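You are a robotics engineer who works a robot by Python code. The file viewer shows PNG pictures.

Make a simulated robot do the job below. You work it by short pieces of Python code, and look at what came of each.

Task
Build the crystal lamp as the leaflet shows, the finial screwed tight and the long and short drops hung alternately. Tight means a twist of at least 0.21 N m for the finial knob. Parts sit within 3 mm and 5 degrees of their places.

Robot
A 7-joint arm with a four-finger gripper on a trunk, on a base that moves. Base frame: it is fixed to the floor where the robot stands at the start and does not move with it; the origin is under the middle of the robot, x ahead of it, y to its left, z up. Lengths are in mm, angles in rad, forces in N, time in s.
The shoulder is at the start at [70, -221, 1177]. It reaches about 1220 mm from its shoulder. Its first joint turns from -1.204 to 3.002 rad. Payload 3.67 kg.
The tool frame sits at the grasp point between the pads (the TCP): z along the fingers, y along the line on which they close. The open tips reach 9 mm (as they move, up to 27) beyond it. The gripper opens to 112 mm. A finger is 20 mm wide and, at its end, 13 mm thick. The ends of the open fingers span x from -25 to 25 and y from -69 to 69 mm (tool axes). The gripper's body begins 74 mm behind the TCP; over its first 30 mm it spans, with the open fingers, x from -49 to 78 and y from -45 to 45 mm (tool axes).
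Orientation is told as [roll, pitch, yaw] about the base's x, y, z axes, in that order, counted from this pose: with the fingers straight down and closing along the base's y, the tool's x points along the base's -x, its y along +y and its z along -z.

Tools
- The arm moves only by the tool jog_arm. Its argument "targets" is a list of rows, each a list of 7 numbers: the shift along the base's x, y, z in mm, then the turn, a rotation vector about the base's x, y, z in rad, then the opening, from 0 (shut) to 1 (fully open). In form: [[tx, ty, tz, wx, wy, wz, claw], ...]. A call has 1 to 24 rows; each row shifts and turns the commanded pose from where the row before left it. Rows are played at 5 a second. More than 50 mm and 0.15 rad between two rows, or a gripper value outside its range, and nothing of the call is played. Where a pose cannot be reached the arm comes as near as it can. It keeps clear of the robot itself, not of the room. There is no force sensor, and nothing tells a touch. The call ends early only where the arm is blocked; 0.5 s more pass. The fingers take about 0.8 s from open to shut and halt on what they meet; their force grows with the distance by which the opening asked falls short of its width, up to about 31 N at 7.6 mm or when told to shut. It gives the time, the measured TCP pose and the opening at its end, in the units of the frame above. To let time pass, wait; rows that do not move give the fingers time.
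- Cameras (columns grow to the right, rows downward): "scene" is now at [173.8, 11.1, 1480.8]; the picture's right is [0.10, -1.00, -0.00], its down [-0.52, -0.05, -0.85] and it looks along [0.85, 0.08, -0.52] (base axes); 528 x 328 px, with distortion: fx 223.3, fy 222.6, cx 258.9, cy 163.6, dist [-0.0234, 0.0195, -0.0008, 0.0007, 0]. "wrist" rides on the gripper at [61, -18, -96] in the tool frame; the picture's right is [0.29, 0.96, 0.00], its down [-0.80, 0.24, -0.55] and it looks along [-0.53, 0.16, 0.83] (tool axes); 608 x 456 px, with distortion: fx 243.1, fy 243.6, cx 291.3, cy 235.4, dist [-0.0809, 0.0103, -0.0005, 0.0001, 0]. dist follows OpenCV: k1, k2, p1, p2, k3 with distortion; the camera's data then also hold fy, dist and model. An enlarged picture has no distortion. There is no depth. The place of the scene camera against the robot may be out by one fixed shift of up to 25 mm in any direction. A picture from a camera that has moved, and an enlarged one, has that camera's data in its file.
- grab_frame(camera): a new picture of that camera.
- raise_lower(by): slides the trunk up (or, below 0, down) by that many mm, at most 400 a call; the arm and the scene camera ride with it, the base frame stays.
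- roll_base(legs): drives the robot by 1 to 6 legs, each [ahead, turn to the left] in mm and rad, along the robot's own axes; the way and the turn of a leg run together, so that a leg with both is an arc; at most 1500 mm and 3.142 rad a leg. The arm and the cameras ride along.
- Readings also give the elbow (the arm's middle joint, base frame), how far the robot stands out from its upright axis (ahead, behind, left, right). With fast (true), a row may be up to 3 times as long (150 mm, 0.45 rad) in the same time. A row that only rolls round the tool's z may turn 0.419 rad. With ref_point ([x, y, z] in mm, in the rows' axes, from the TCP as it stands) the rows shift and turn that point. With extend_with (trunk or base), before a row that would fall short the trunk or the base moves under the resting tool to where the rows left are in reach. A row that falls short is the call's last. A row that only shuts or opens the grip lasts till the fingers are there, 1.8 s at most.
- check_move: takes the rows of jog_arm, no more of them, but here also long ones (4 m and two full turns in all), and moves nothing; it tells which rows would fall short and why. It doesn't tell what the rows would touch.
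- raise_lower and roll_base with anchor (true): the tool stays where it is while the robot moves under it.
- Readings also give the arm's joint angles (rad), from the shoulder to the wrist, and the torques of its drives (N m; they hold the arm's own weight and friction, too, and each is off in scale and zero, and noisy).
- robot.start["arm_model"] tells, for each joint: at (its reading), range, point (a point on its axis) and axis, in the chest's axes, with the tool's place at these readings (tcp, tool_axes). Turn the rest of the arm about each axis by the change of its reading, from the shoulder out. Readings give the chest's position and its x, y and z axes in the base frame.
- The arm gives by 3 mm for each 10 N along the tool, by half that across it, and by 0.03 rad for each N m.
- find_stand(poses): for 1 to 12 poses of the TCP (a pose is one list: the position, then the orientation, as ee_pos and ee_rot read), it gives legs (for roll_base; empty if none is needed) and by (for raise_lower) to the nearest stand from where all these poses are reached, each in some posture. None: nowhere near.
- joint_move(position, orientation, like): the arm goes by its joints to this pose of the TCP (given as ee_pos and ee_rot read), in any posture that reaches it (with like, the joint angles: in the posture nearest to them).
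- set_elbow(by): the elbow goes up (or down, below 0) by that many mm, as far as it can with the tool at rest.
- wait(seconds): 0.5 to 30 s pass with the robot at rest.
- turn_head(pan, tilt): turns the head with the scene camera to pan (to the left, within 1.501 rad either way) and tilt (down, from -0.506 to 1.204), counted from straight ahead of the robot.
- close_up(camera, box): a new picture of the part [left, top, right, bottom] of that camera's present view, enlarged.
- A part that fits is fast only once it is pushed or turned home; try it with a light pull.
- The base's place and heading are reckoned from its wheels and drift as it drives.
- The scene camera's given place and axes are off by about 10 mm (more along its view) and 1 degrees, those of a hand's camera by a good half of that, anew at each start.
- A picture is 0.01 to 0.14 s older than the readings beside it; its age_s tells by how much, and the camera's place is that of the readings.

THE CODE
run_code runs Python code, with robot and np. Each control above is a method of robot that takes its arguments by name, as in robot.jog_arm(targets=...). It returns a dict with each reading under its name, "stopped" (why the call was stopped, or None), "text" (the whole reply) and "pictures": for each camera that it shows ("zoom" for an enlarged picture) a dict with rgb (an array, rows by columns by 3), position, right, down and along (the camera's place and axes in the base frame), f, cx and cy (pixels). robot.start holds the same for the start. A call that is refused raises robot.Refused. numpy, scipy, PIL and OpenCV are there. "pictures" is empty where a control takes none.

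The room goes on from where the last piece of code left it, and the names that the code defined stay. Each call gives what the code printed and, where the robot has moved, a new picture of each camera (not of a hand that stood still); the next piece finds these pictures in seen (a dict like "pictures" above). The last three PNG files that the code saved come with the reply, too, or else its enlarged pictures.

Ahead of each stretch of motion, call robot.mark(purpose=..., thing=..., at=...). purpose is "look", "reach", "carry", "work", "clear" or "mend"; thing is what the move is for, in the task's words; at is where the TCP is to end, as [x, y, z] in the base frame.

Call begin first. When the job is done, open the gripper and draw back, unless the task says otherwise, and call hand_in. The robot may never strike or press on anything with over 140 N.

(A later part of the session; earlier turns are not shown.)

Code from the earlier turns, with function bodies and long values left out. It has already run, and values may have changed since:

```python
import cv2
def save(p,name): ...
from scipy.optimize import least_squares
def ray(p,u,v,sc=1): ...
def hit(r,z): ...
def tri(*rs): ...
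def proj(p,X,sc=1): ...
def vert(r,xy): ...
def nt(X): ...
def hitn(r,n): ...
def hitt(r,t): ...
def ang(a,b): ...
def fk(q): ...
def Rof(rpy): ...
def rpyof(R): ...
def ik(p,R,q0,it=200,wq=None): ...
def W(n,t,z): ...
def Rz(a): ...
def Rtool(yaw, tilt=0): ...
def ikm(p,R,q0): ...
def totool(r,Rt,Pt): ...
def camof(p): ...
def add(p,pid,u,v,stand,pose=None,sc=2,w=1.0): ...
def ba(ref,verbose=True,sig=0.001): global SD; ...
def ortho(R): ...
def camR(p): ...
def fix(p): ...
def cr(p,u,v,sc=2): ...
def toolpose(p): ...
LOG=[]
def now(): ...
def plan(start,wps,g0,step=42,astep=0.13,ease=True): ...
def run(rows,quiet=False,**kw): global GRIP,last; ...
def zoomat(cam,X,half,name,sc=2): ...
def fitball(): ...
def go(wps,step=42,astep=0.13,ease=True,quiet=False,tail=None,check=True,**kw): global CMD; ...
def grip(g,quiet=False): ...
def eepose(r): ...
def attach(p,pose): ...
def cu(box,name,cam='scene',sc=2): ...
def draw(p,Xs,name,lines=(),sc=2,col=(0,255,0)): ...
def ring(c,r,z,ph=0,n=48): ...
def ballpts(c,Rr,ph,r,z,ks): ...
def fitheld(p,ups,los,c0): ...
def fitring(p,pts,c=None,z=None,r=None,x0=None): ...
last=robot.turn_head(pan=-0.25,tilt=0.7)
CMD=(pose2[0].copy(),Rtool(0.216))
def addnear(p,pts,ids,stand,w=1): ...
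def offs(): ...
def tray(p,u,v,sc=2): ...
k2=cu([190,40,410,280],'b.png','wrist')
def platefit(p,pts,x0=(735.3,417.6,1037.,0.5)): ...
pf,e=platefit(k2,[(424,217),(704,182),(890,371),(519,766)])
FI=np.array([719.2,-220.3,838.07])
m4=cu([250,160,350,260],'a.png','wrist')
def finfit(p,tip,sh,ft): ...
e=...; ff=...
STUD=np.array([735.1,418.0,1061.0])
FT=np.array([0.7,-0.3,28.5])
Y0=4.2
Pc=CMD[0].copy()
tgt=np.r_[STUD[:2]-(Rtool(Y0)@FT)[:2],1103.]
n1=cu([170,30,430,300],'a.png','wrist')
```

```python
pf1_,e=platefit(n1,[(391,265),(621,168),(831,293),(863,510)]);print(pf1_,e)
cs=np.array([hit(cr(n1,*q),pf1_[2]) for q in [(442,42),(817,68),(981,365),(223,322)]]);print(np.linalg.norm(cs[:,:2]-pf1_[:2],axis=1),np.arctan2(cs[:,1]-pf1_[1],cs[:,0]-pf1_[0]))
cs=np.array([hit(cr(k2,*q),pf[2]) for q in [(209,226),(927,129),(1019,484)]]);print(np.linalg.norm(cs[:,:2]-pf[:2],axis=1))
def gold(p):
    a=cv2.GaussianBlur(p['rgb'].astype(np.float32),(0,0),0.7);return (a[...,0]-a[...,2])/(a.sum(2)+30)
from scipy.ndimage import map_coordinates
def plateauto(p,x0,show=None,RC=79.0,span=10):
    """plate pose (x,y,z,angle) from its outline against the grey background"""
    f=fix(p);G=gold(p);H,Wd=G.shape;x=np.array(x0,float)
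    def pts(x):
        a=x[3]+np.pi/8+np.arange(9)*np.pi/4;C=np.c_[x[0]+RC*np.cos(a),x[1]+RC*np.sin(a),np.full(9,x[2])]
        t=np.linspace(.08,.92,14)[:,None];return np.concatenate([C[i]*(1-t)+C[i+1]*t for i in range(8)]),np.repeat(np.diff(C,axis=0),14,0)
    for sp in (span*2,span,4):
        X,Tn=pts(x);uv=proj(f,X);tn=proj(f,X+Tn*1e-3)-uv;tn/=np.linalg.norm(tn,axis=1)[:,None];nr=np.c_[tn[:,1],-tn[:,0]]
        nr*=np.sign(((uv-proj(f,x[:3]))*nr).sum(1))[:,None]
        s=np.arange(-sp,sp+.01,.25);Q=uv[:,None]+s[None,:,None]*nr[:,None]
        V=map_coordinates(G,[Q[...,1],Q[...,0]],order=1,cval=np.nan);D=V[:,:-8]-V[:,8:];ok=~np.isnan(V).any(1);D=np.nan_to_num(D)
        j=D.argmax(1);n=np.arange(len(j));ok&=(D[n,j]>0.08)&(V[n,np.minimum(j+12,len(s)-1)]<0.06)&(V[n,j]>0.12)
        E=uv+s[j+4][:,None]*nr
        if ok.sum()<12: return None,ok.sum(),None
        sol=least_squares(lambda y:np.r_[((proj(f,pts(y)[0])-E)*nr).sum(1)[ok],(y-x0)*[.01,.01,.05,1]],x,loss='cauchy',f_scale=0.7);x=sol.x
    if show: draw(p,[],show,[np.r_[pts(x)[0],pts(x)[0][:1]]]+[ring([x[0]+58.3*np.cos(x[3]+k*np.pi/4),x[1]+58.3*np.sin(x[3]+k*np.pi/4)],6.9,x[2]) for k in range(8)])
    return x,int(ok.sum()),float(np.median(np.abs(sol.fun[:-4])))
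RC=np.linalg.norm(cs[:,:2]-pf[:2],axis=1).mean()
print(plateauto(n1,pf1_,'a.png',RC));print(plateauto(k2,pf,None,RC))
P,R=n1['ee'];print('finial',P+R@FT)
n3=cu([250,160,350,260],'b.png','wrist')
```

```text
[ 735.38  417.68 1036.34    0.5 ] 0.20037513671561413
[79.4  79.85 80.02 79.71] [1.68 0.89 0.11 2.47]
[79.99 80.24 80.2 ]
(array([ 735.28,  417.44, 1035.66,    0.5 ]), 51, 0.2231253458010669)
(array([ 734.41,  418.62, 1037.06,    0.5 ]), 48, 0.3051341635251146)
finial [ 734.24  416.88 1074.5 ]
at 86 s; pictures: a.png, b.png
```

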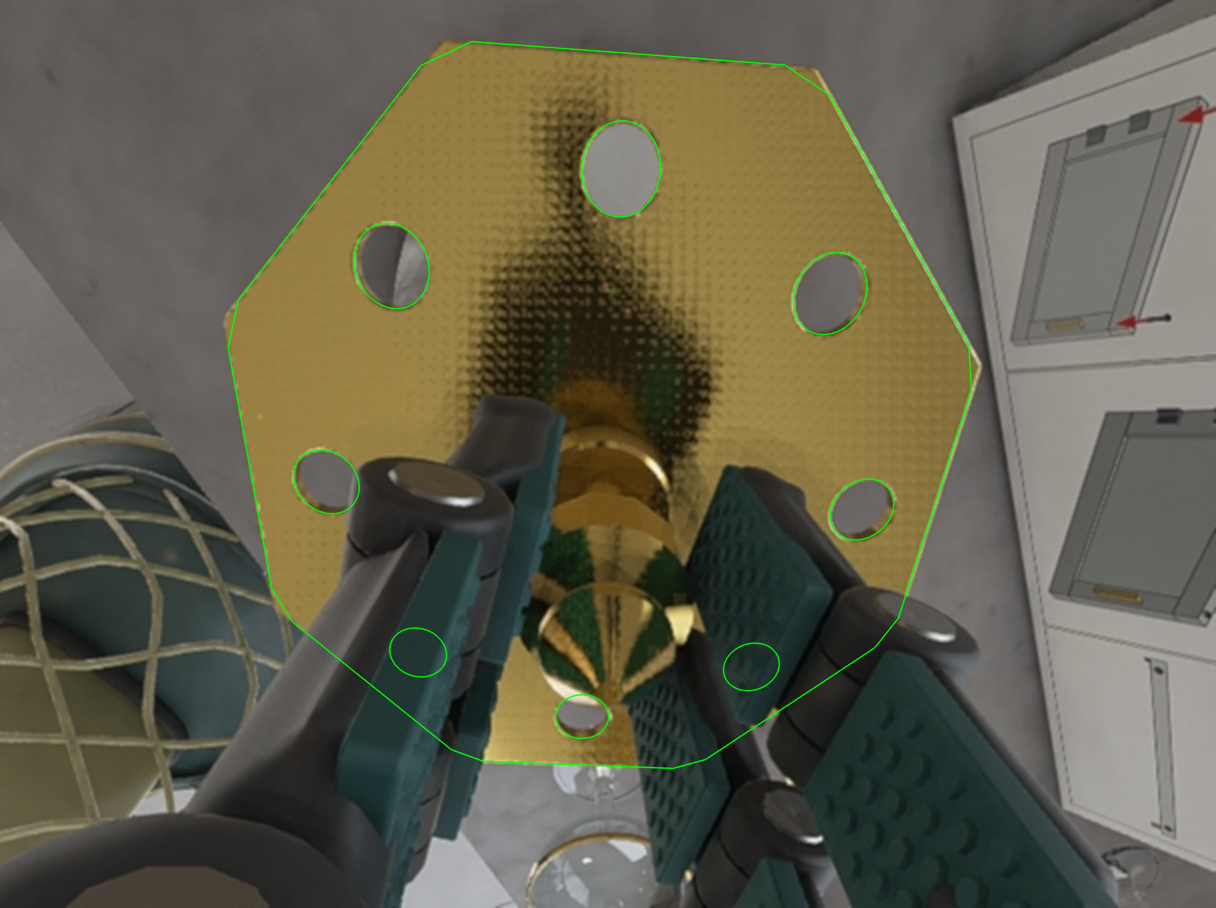

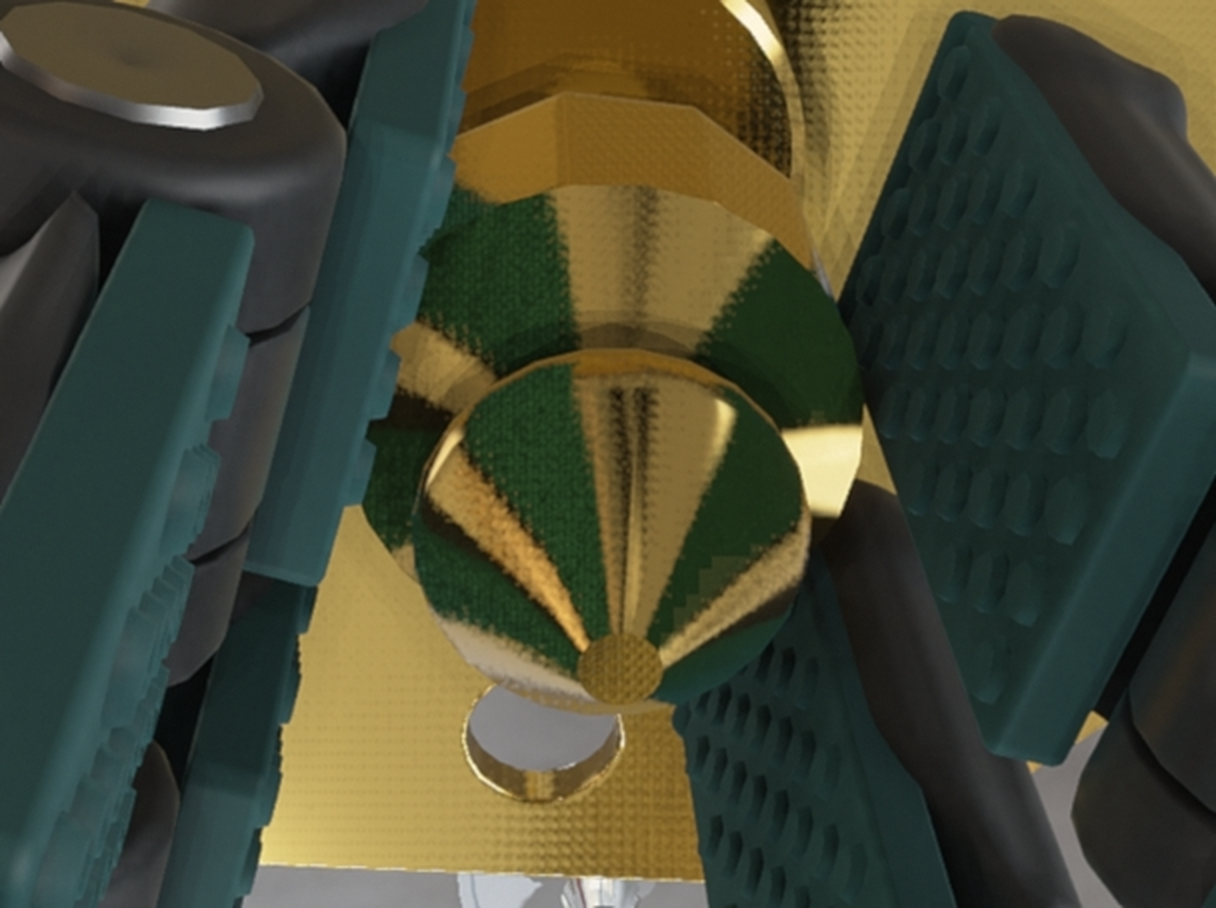

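```python
PL=np.array([735.3,417.7,1036.6,0.5])
def look(name=None):
    p=cu([150,10,450,300],None,'wrist');x,n,e=plateauto(p,PL,name,RC);P,R=p['ee']
    fb=P+R@FT;rel=fb-x[:3]
    print('plate',x.round(3).tolist(),n,round(e,2),' finial-plate',rel.round(2),' yaw',round(rpyof(R)[2],4))
    return p,x,rel
go([(CMD[0]+[1.3,0.7,-12],None,0)],step=6)
p,x,rel=look()
n4=zoomat('scene',STUD,22,'b.png')
```

```text
t 86.8 cam-tcp [ 733.67  417.2  1091.78] rpy [-0.0, 0.002, -2.083] ee [734.9, 418.1, 1090.8] [-0.001, -0.001, -2.084] w 26.8 
 q [1.895, 0.398, 1.178, 1.559, -1.262, -1.323, -2.702] tq [46.71, -0.67, 20.4, -2.83, 0.2, 0.0, -0.37] elbow [668.6, -46.1, 1416.4]
 off cam [-2.6 -0.7  0.8] ee [-1.4  0.2 -0.2] rot mrad [ 1.7 -0.8  0.5] rows 4
plate [734.475, 418.933, 1036.439, 0.502] 52 0.22  finial-plate [ 0.5  -0.06 25.86]  yaw -2.0834
at 87 s; pictures: scene, wrist, b.png
```

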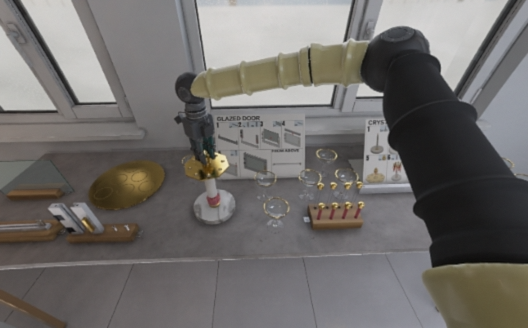

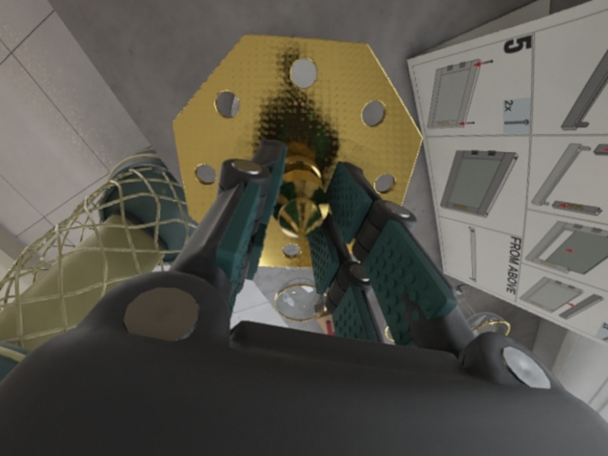

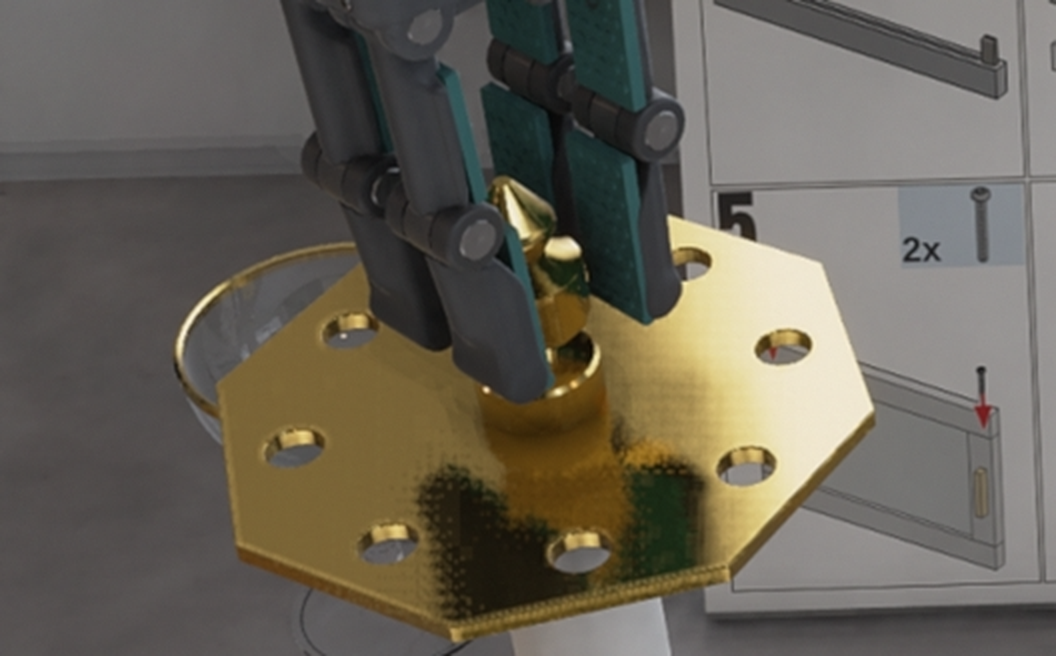

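```python
go([(CMD[0]+[-0.2,0,-5],None,0)],step=2,ease=False)
p,x,rel=look()
if rel[2]<21.6:
    go([(CMD[0]+[0,0,-3],None,0)],step=2,ease=False)
    p,x,rel=look()
n5=cu([250,160,350,260],'a.png','wrist')
```

```text
t 87.8 cam-tcp [ 734.41  418.22 1086.36] rpy [-0.001, 0.001, -2.084] ee [735.6, 417.7, 1085.4] [0.0, 0.0, -2.082] w 26.8 
 q [1.89, 0.396, 1.173, 1.557, -1.264, -1.316, -2.702] tq [48.05, 1.07, 20.05, -3.5, 0.22, -0.05, -0.28] elbow [665.2, -46.7, 1417.4]
 off cam [-1.7  0.3  0.4] ee [-0.5 -0.2 -0.6] rot mrad [ 0.8  0.3 -0.4] rows 3
plate [734.868, 417.749, 1037.152, 0.502] 51 0.27  finial-plate [ 0.81  0.72 19.75]  yaw -2.0828
t 88.4 cam-tcp [ 734.45  418.22 1086.31] rpy [-0.001, 0.001, -2.084] ee [735.7, 417.6, 1085.3] [0.001, 0.002, -2.083] w 26.8 
 q [1.885, 0.4, 1.187, 1.555, -1.271, -1.326, -2.7] tq [46.09, -0.57, 17.85, -3.32, -0.45, -0.28, -0.21] elbow [666.9, -46.2, 1412.3]
 off cam [-1.7  0.3  3.3] ee [-0.4 -0.3  2.3] rot mrad [ 1.7  0.6 -0.9] rows 2
plate [735.045, 417.534, 1037.042, 0.503] 55 0.36  finial-plate [ 0.75  0.87 19.76]  yaw -2.0835
at 88 s; pictures: scene, wrist, a.png
```

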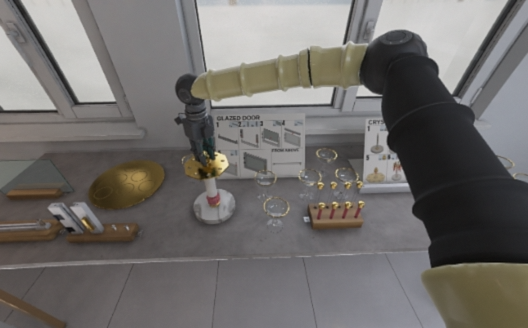

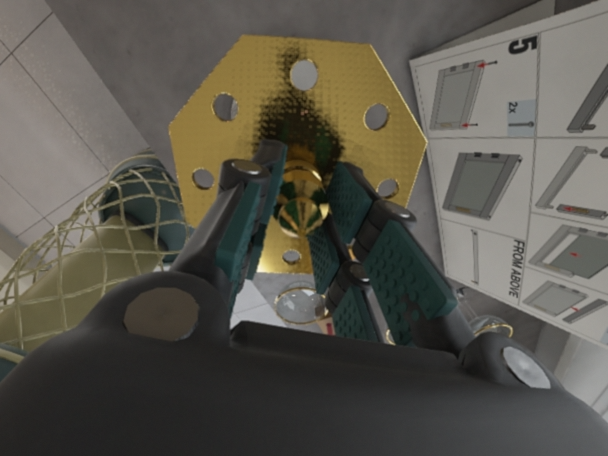

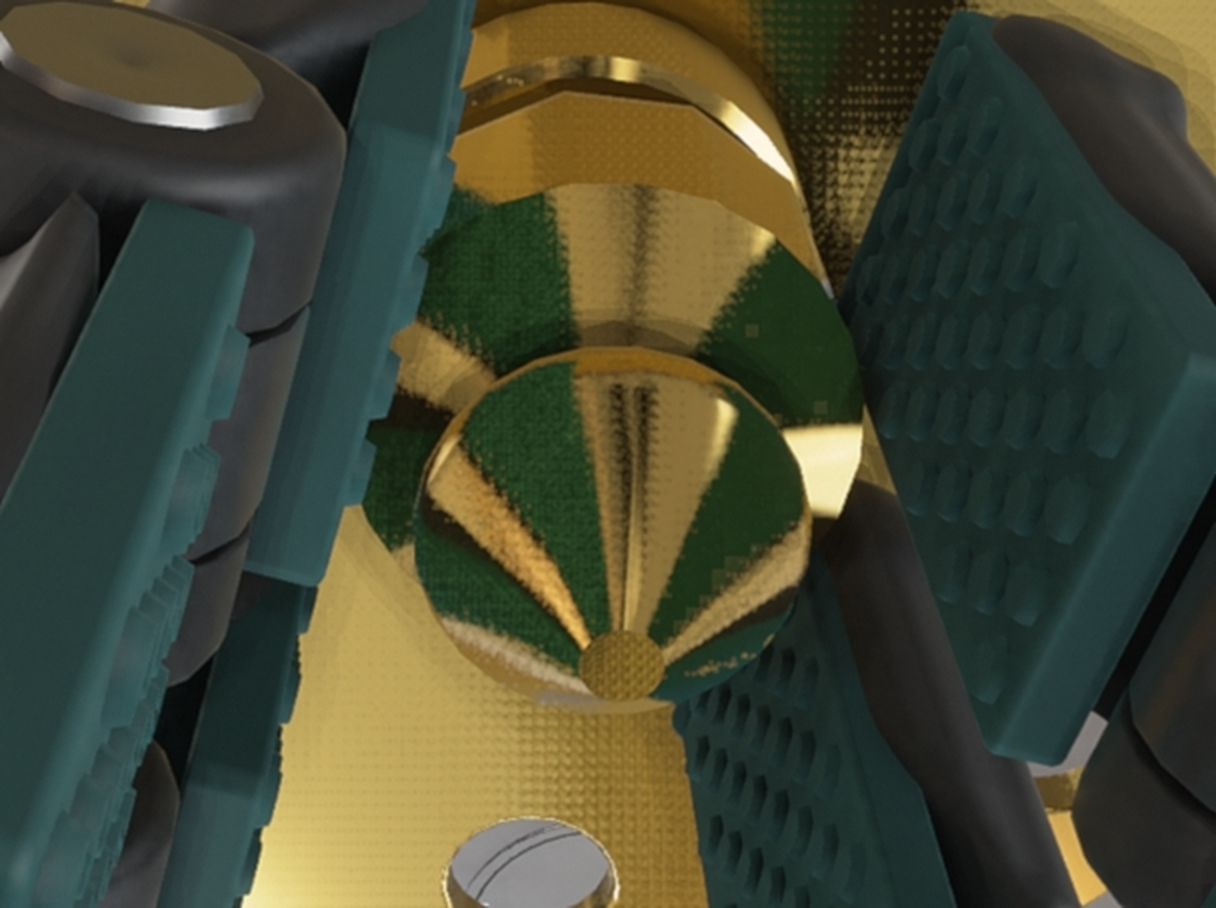

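```python
robot.mark(purpose='work',thing='finial knob',at=[735,418,1078.])
YAW=Y0
def roll(a,g,step=0.4,tail=None,head=None):
    """pure roll round the tool's z; a<0 is clockwise from above"""
    global CMD,YAW
    n=int(np.ceil(abs(a)/step-1e-9));rows=(head or [])+[[0,0,0,0,0,a/n,g] for _ in range(n)]+(tail or [])
    r=run(rows);CMD=(CMD[0]+np.sum(np.array(rows)[:,:3],0),Rz(a)@CMD[1]);YAW+=a
    print(' yaw lag mrad',round(1e3*((rpyof(eepose(r)[1])[2]-YAW+np.pi)%(2*np.pi)-np.pi),1),'z off',round(r['ee_pos'][2]-CMD[0][2],1));return r
sh=(Rtool(Y0)@FT)[:2]*0.7
go([(CMD[0]+np.r_[sh,0.3],Rtool(Y0-1.1),0)],astep=0.14,ease=False);YAW=Y0-1.1
p,x,rel=look()
roll(-2.0,0.0)
p,x,rel=look()
n6=cu([250,160,350,260],'a.png','wrist');n7=zoomat('scene',STUD,22,'b.png')
```

```text
t 90.4 cam-tcp [ 733.81  418.86 1085.56] rpy [-0.002, 0.002, 3.102] ee [735.3, 418.2, 1085.1] [-0.001, 0.002, 3.102] w 26.8 
 q [1.955, 0.367, 1.079, 1.553, -1.189, -1.251, -1.63] tq [44.75, -1.32, 16.9, -4.62, 0.07, 0.01, -0.43] elbow [656.6, -36.3, 1444.5]
 off cam [-2.4  0.4  2.3] ee [-0.9 -0.3  1.8] rot mrad [ 2.2 -1.8  1.8] rows 8
plate [735.099, 417.784, 1037.438, 0.498] 52 0.23  finial-plate [ 0.97  0.73 19.16]  yaw 3.1019
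t 91.9 cam-tcp [ 735.95  419.14 1084.88] rpy [-0.001, -0.003, 1.1] ee [736.1, 418.8, 1084.5] [0.002, -0.004, 1.1] w 26.8 
 q [2.11, 0.26, 0.826, 1.553, -0.96, -1.07, 0.269] tq [44.21, 2.1, 12.36, -6.71, -0.02, -0.73, -0.24] elbow [620.7, 1.4, 1512.2]
 yaw lag mrad 0.0 z off 1.2
plate [734.968, 418.446, 1036.843, 0.503] 30 0.2  finial-plate [ 1.11 -0.31 19.15]  yaw 1.0999
at 92 s; pictures: scene, wrist, a.png, b.png
```

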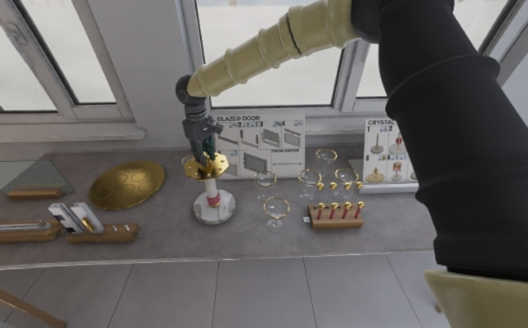

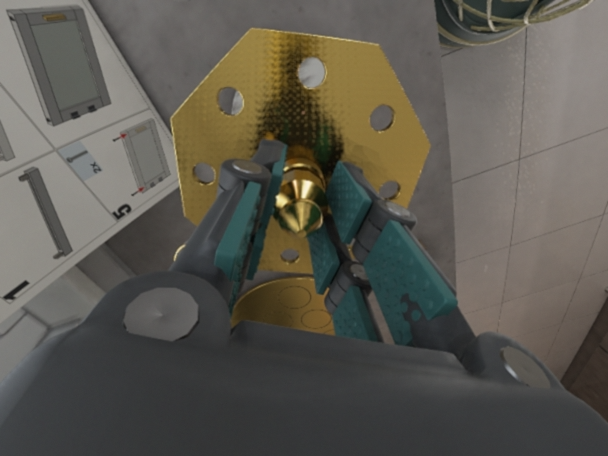

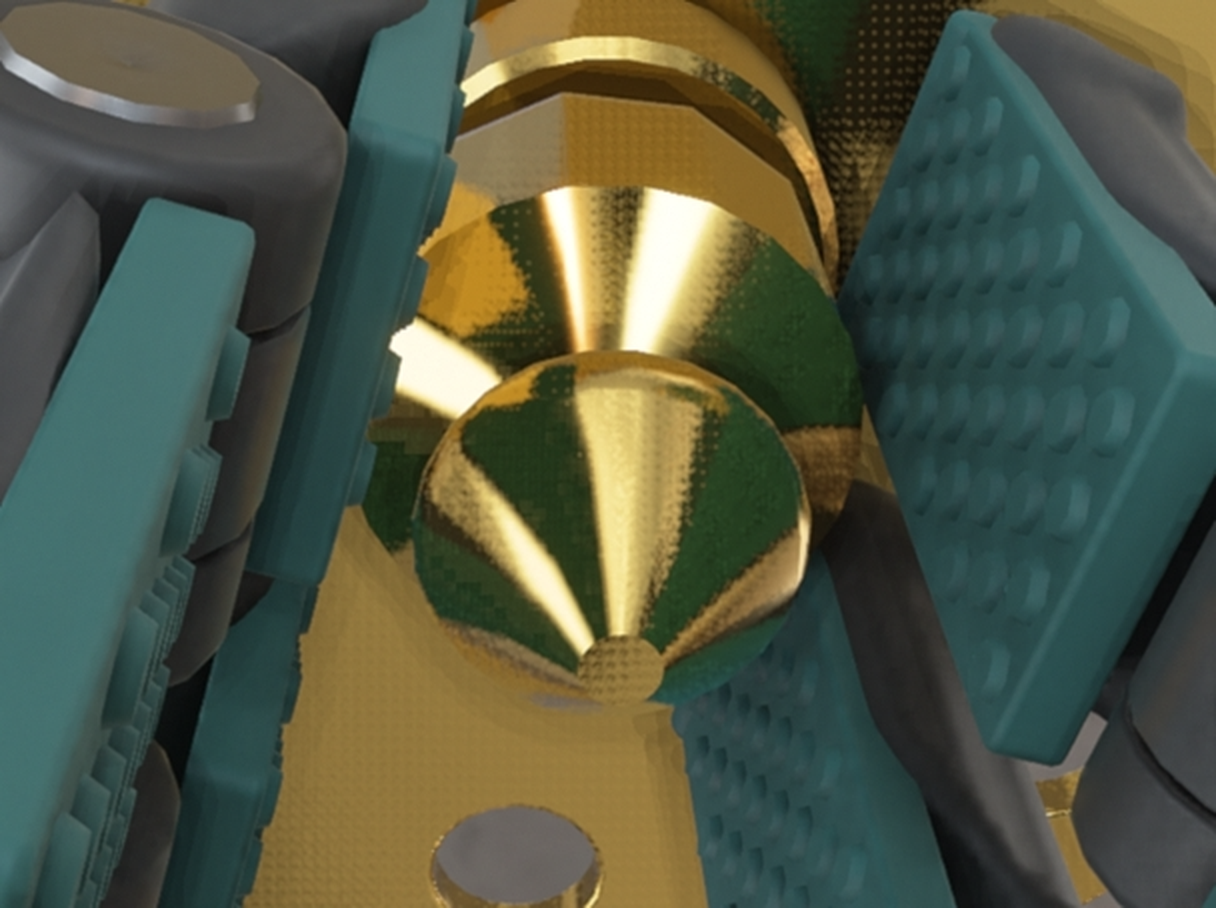

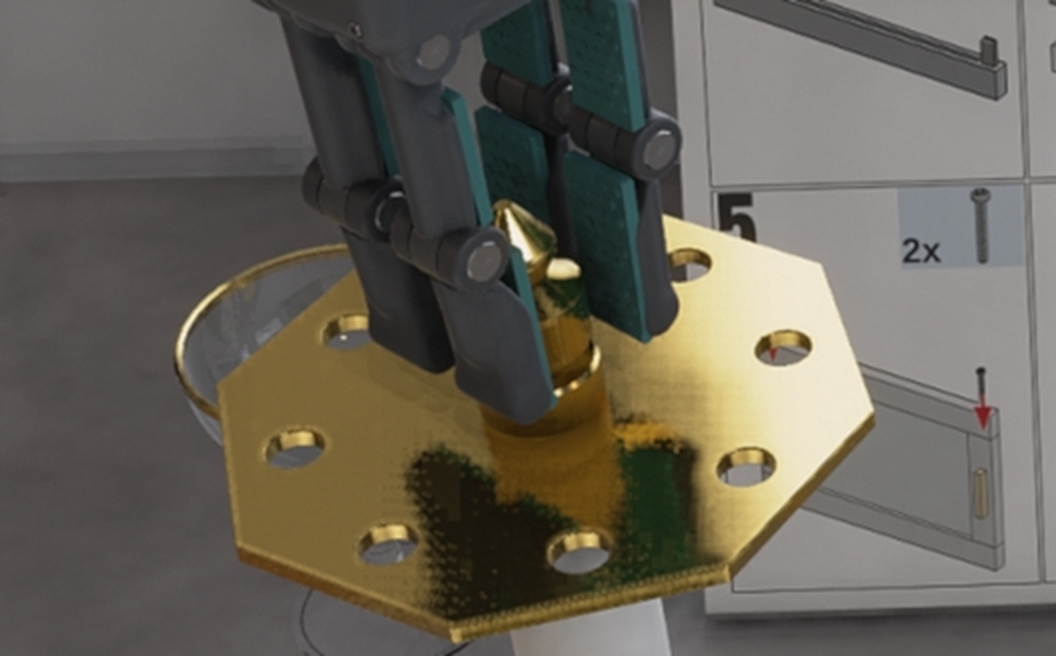

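```python
roll(-2.5,0.0,head=None)
p,x,rel=look()
n8=cu([250,160,350,260],'a.png','wrist');n9=zoomat('scene',STUD,22,'b.png')
```

```text
t 93.7 cam-tcp [ 735.25  417.87 1083.92] rpy [0.0, -0.0, -1.404] ee [735.9, 417.7, 1083.3] [0.004, 0.001, -1.406] w 26.8 
 q [2.33, -0.061, 0.372, 1.557, -0.314, -0.819, 2.361] tq [40.78, 4.74, 4.78, -8.49, 0.36, -0.55, -0.46] elbow [511.0, 115.6, 1607.5]
 yaw lag mrad -6.0 z off 0.0
plate [735.284, 417.629, 1036.105, 0.501] 60 0.23  finial-plate [ 0.26  0.73 18.69]  yaw -1.4052
at 94 s; pictures: scene, wrist, a.png, b.png
```

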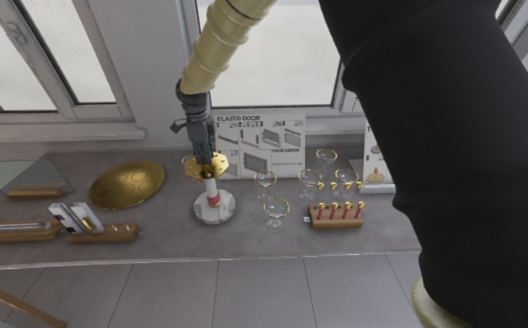

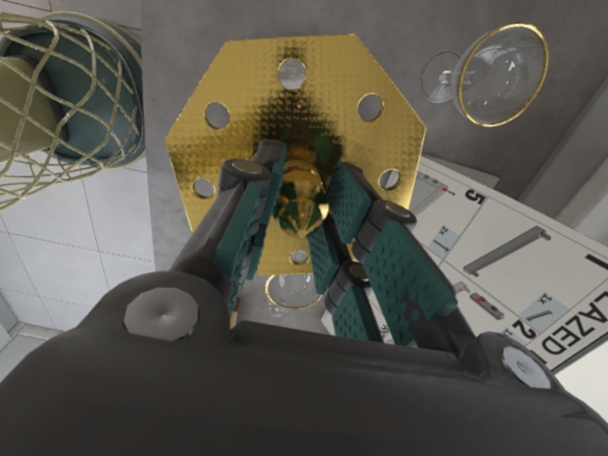

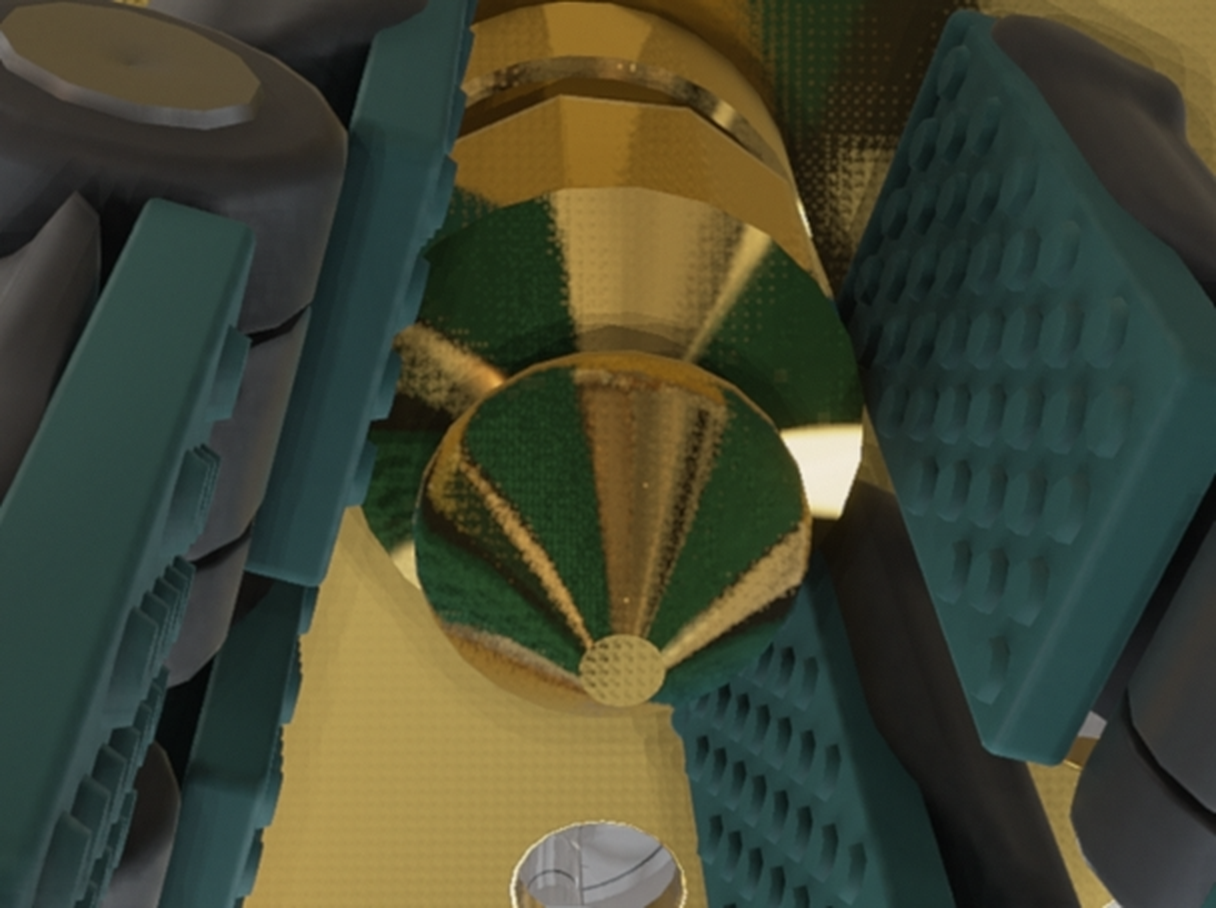

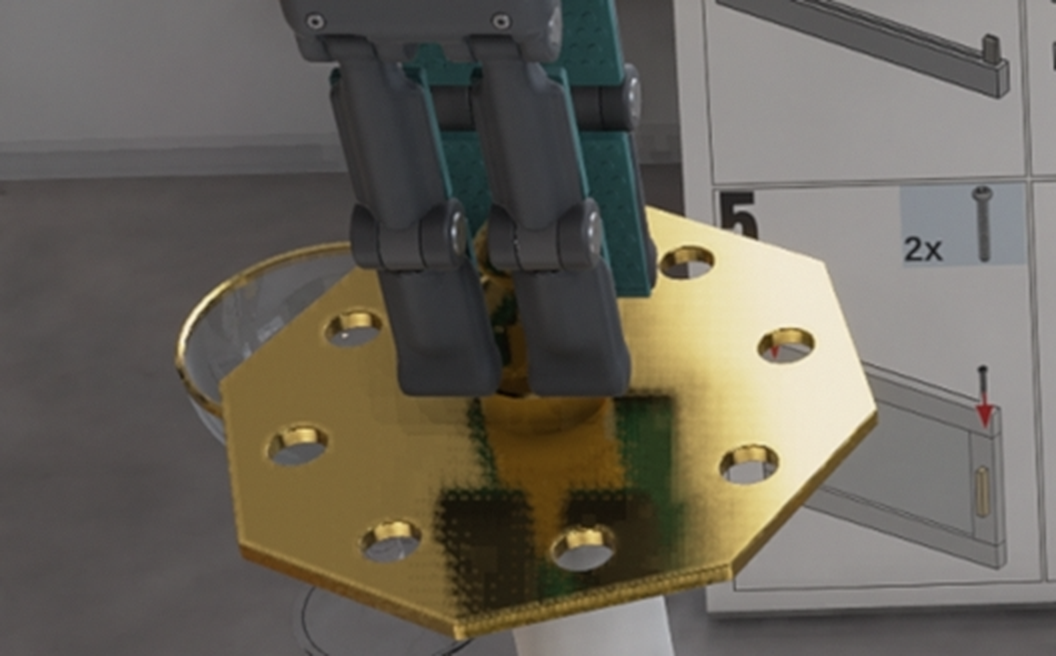

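```python
GO=0.34
print(robot.check_move(targets=[[0,0,0,0,0,0.384,GO]]*15)['text'])
roll(5.76,GO,head=[[0,0,0,0,0,0,GO]])
p,x,rel=look()
n10=cu([250,160,350,260],'a.png','wrist');n11=zoomat('scene',STUD,22,'b.png')
```

```text
every row is in reach
t 97.6 cam-tcp [ 733.92  418.94 1085.5 ] rpy [-0.001, -0.004, -1.922] ee [735.7, 418.0, 1083.2] [-0.001, -0.002, -1.921] w 38.1 
 q [1.869, 0.4, 1.199, 1.553, -1.283, -1.337, -2.859] tq [47.47, -1.28, 19.07, -1.32, 0.52, 0.11, -0.39] elbow [670.8, -47.1, 1407.1]
 yaw lag mrad 2.2 z off -0.1
plate [734.816, 417.628, 1036.398, 0.501] 57 0.3  finial-plate [ 0.79  1.07 18.3 ]  yaw -1.9214
at 98 s; pictures: scene, wrist, a.png, b.png
```

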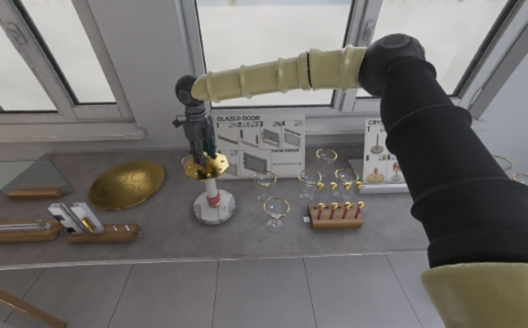

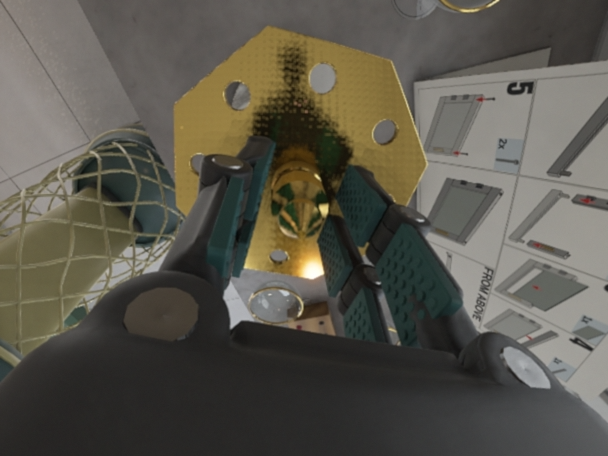

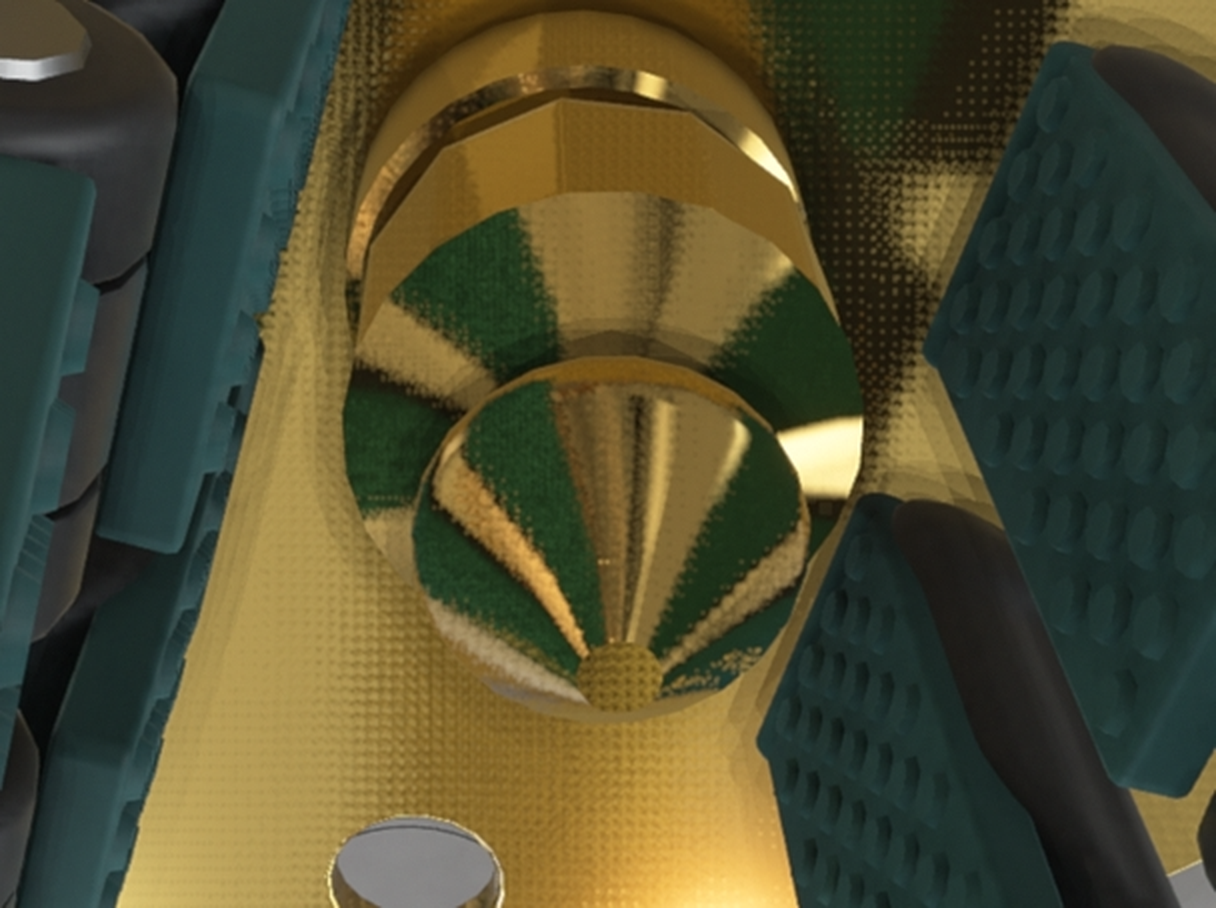

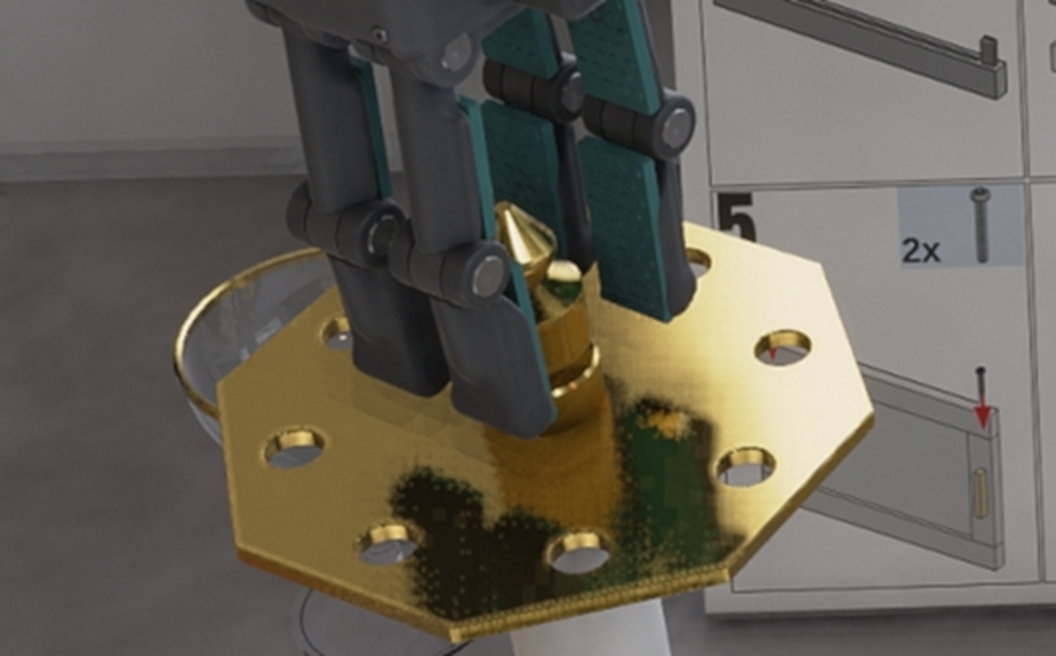

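```python
sx,e=platefit(n11,[(293,447),(387,543),(579,552),(746,466),(783,346)]);print(sx,e)
print('tip',vert(cr(n11,504,206),sx[:2]+[.5,.3])-sx[:3])
def zoomc(cam,X,hx,hy,name):
    p=robot.grab_frame(camera=cam)['pictures'][cam];u,v=proj(fix(p),X)[0]
    return cu([round(u-hx),round(v-hy),round(u+hx),round(v+hy)],name,cam)
n12=zoomc('scene',[735,418,1062],10,7,'a.png')
ff,e=finfit(n10,(620,677),[(343,425),(363,325),(470,225),(600,191),(730,218),(830,310),(864,420),(362,512)],[(370,246),(441,147),(562,99),(690,112),(790,190)]);print(ff,e)
P,R=n10['ee'];print('finial bottom over plate',(P+R@ff)-x[:3])
print('boss',fitring(n10,[(348,262),(375,185),(450,105),(520,75),(590,66),(680,82),(760,135),(800,200)],c=x,x0=[735,417,1048,14])[0]-np.r_[x[:3],0])
```

```text
[ 737.6   419.37 1036.93    0.5 ] 0.35156393608997405
tip [ 0.54  0.23 55.94]
[ 0.43 -0.11 28.08] 0.09267820784121174
finial bottom over plate [ 0.87  0.75 18.72]
boss [ 0.    0.   12.13 14.91]
at 98 s; pictures: a.png
```

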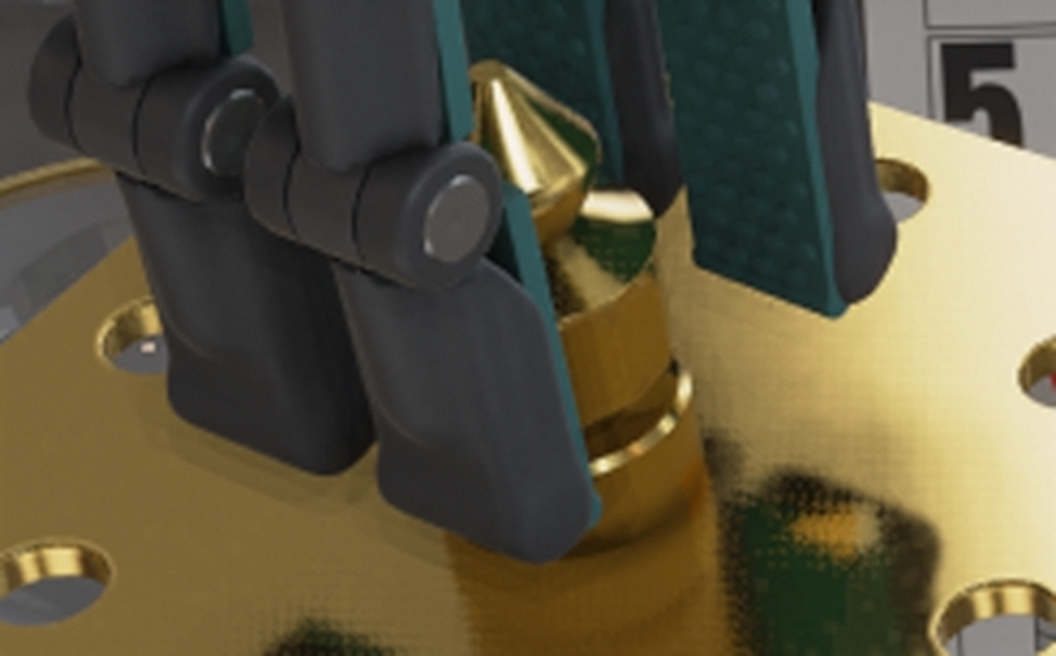

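```python
def stroke(a=5.76,dz=-1.15):
    global CMD,YAW
    head=[[0,0,0,0,0,0,0.0],[0,0,dz,0,0,-0.14,0.0]]
    CMD=(CMD[0],Rz(-0.14)@CMD[1]);YAW-=0.14
    roll(-(a-0.14),0.0,head=head);return look()
for i in range(3):
    p,x,rel=stroke()
    if abs(x[3]-0.501)>0.02: print('plate turned');break
    roll(5.76,GO,head=[[0,0,0,0,0,0,GO]]);p,x,rel=look()
n13=zoomc('scene',[735,418,1062],10,7,'a.png');n14=cu([250,160,350,260],'b.png','wrist')
```

```text
t 101.7 cam-tcp [ 735.    418.46 1083.21] rpy [-0.0, 0.003, -1.405] ee [737.2, 418.3, 1083.1] [0.003, 0.003, -1.405] w 26.8 
 q [2.32, -0.042, 0.391, 1.557, -0.349, -0.822, 2.386] tq [42.35, 6.17, 4.37, -9.9, -0.29, -0.57, -0.28] elbow [516.7, 113.0, 1601.9]
 yaw lag mrad -5.0 z off 1.0
plate [736.528, 418.091, 1037.121, 0.5] 64 0.25  finial-plate [ 0.29  0.94 17.48]  yaw -1.4051
t 105.6 cam-tcp [ 733.77  418.46 1082.49] rpy [-0.001, -0.0, -1.925] ee [736.8, 418.2, 1083.2] [-0.001, 0.0, -1.925] w 38.5 
 q [1.859, 0.405, 1.211, 1.557, -1.297, -1.339, -2.85] tq [46.67, -1.93, 19.71, -2.8, 0.44, 0.04, -0.22] elbow [670.4, -45.9, 1405.9]
 yaw lag mrad -1.8 z off 1.1
plate [735.931, 418.1, 1037.297, 0.499] 61 0.31  finial-plate [ 0.8   0.87 17.4 ]  yaw -1.9248
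t 109.6 cam-tcp [ 735.04  417.75 1081.86] rpy [-0.002, 0.002, -1.408] ee [736.5, 418.3, 1080.6] [0.001, 0.001, -1.406] w 26.5 
 q [2.311, -0.026, 0.412, 1.553, -0.386, -0.833, 2.416] tq [40.76, 4.86, 6.13, -9.56, 0.11, 0.24, -0.24] elbow [520.0, 107.0, 1599.8]
 yaw lag mrad -6.0 z off -0.4
plate [735.725, 418.072, 1035.664, 0.502] 64 0.25  finial-plate [ 0.35  0.91 16.44]  yaw -1.4069
t 113.5 cam-tcp [ 733.12  417.22 1080.51] rpy [-0.002, -0.001, -1.923] ee [736.2, 416.9, 1080.5] [0.001, 0.0, -1.921] w 37.9 
 q [1.854, 0.407, 1.216, 1.557, -1.302, -1.344, -2.852] tq [47.01, -1.57, 19.43, -2.72, 0.35, 0.11, -0.33] elbow [669.9, -49.1, 1401.4]
 yaw lag mrad 2.2 z off -0.5
plate [735.731, 416.972, 1037.14, 0.502] 54 0.23  finial-plate [ 0.4   0.68 14.86]  yaw -1.922
t 117.6 cam-tcp [ 733.67  417.02 1078.96] rpy [-0.001, 0.002, -1.406] ee [736.1, 417.8, 1079.9] [0.002, 0.003, -1.407] w 26.9 
 q [2.304, -0.014, 0.428, 1.557, -0.417, -0.833, 2.436] tq [44.49, 6.11, 5.72, -11.79, -0.13, -0.39, -0.27] elbow [525.9, 101.3, 1596.1]
 yaw lag mrad -7.0 z off 0.1
plate [735.291, 417.747, 1037.621, 0.502] 66 0.28  finial-plate [ 0.4   0.77 13.78]  yaw -1.4066
t 121.7 cam-tcp [ 735.53  418.88 1081.29] rpy [-0.003, -0.001, -1.929] ee [735.9, 418.2, 1079.2] [-0.001, -0.002, -1.926] w 37.8 
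 q [1.85, 0.407, 1.222, 1.555, -1.306, -1.347, -2.847] tq [46.97, -1.92, 20.19, -1.75, 0.38, 0.0, -0.3] elbow [673.1, -47.2, 1397.2]
 yaw lag mrad -2.8 z off -0.6
plate [735.311, 417.67, 1035.962, 0.502] 60 0.3  finial-plate [ 0.49  1.27 14.74]  yaw -1.9273
at 122 s; pictures: scene, wrist, a.png, b.png
```

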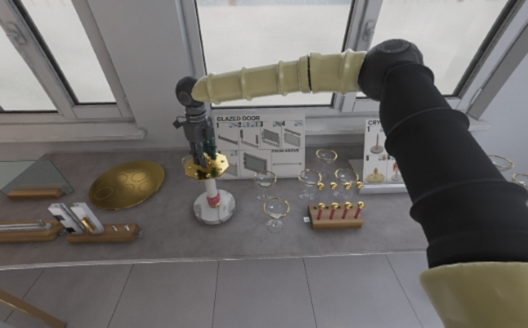

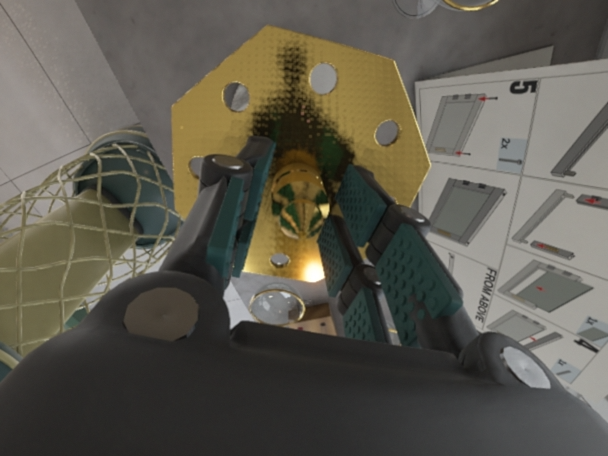

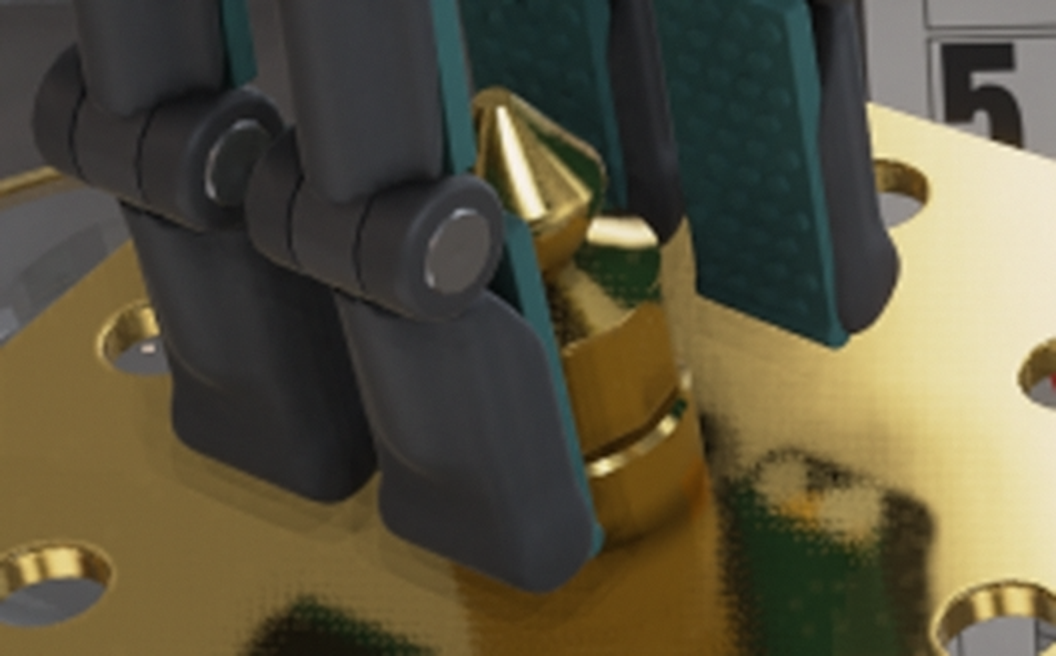

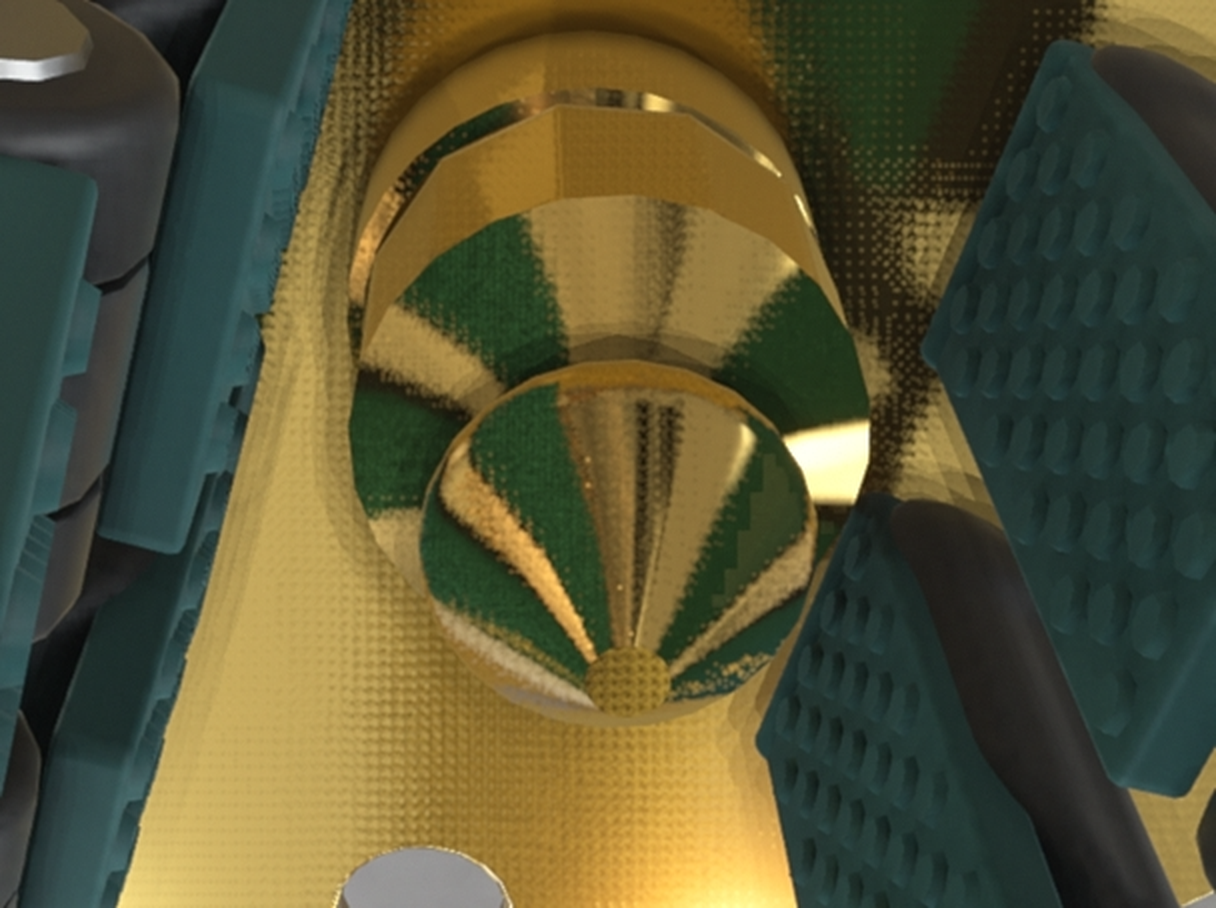

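```python
def lag(): return 1e3*((rpyof(ortho(eepose(last)[1]+LOG[-1][2]))[2]-YAW+np.pi)%(2*np.pi)-np.pi)
p,x,rel=stroke(2.6,-1.0)
hist=[]
while YAW-0.39>-1.45:
    run([[0,0,0,0,0,-0.39,0.0]],quiet=True);YAW-=0.39;CMD=(CMD[0],Rz(-0.39)@CMD[1])
    p=cu([150,10,450,300],None,'wrist');x,n,e=plateauto(p,PL,None,RC)
    tq=last['joint torques'][6];print(round(YAW,2),'tq',tq,'lag',round(lag(),1),'w',last['width'],'plate',None if x is None else x.round(3).tolist())
    if x is None or abs(x[3]-0.501)>0.012 or tq>-0.05 or lag()>7 or last['width']>27.6: break
n15=zoomc('scene',[735,418,1062],10,7,'a.png');n16=cu([250,160,350,260],'b.png','wrist')
```

```text
t 124.4 cam-tcp [ 735.69  420.41 1080.15] rpy [-0.005, -0.004, 1.756] ee [736.4, 418.1, 1078.7] [-0.002, -0.004, 1.757] w 26.3 
 q [2.019, 0.326, 0.965, 1.559, -1.103, -1.161, -0.318] tq [43.34, -0.04, 15.91, -3.67, 0.45, -0.81, -0.14] elbow [642.7, -21.2, 1478.1]
 yaw lag mrad -3.0 z off -0.1
plate [735.721, 417.724, 1036.174, 0.499] 31 0.21  finial-plate [ 1.18 -0.13 14.02]  yaw 1.7567
1.37 tq 0.12 lag 3.1 w 26.3 plate [735.078, 418.304, 1035.46, 0.5]
at 125 s; pictures: scene, wrist, a.png, b.png
```

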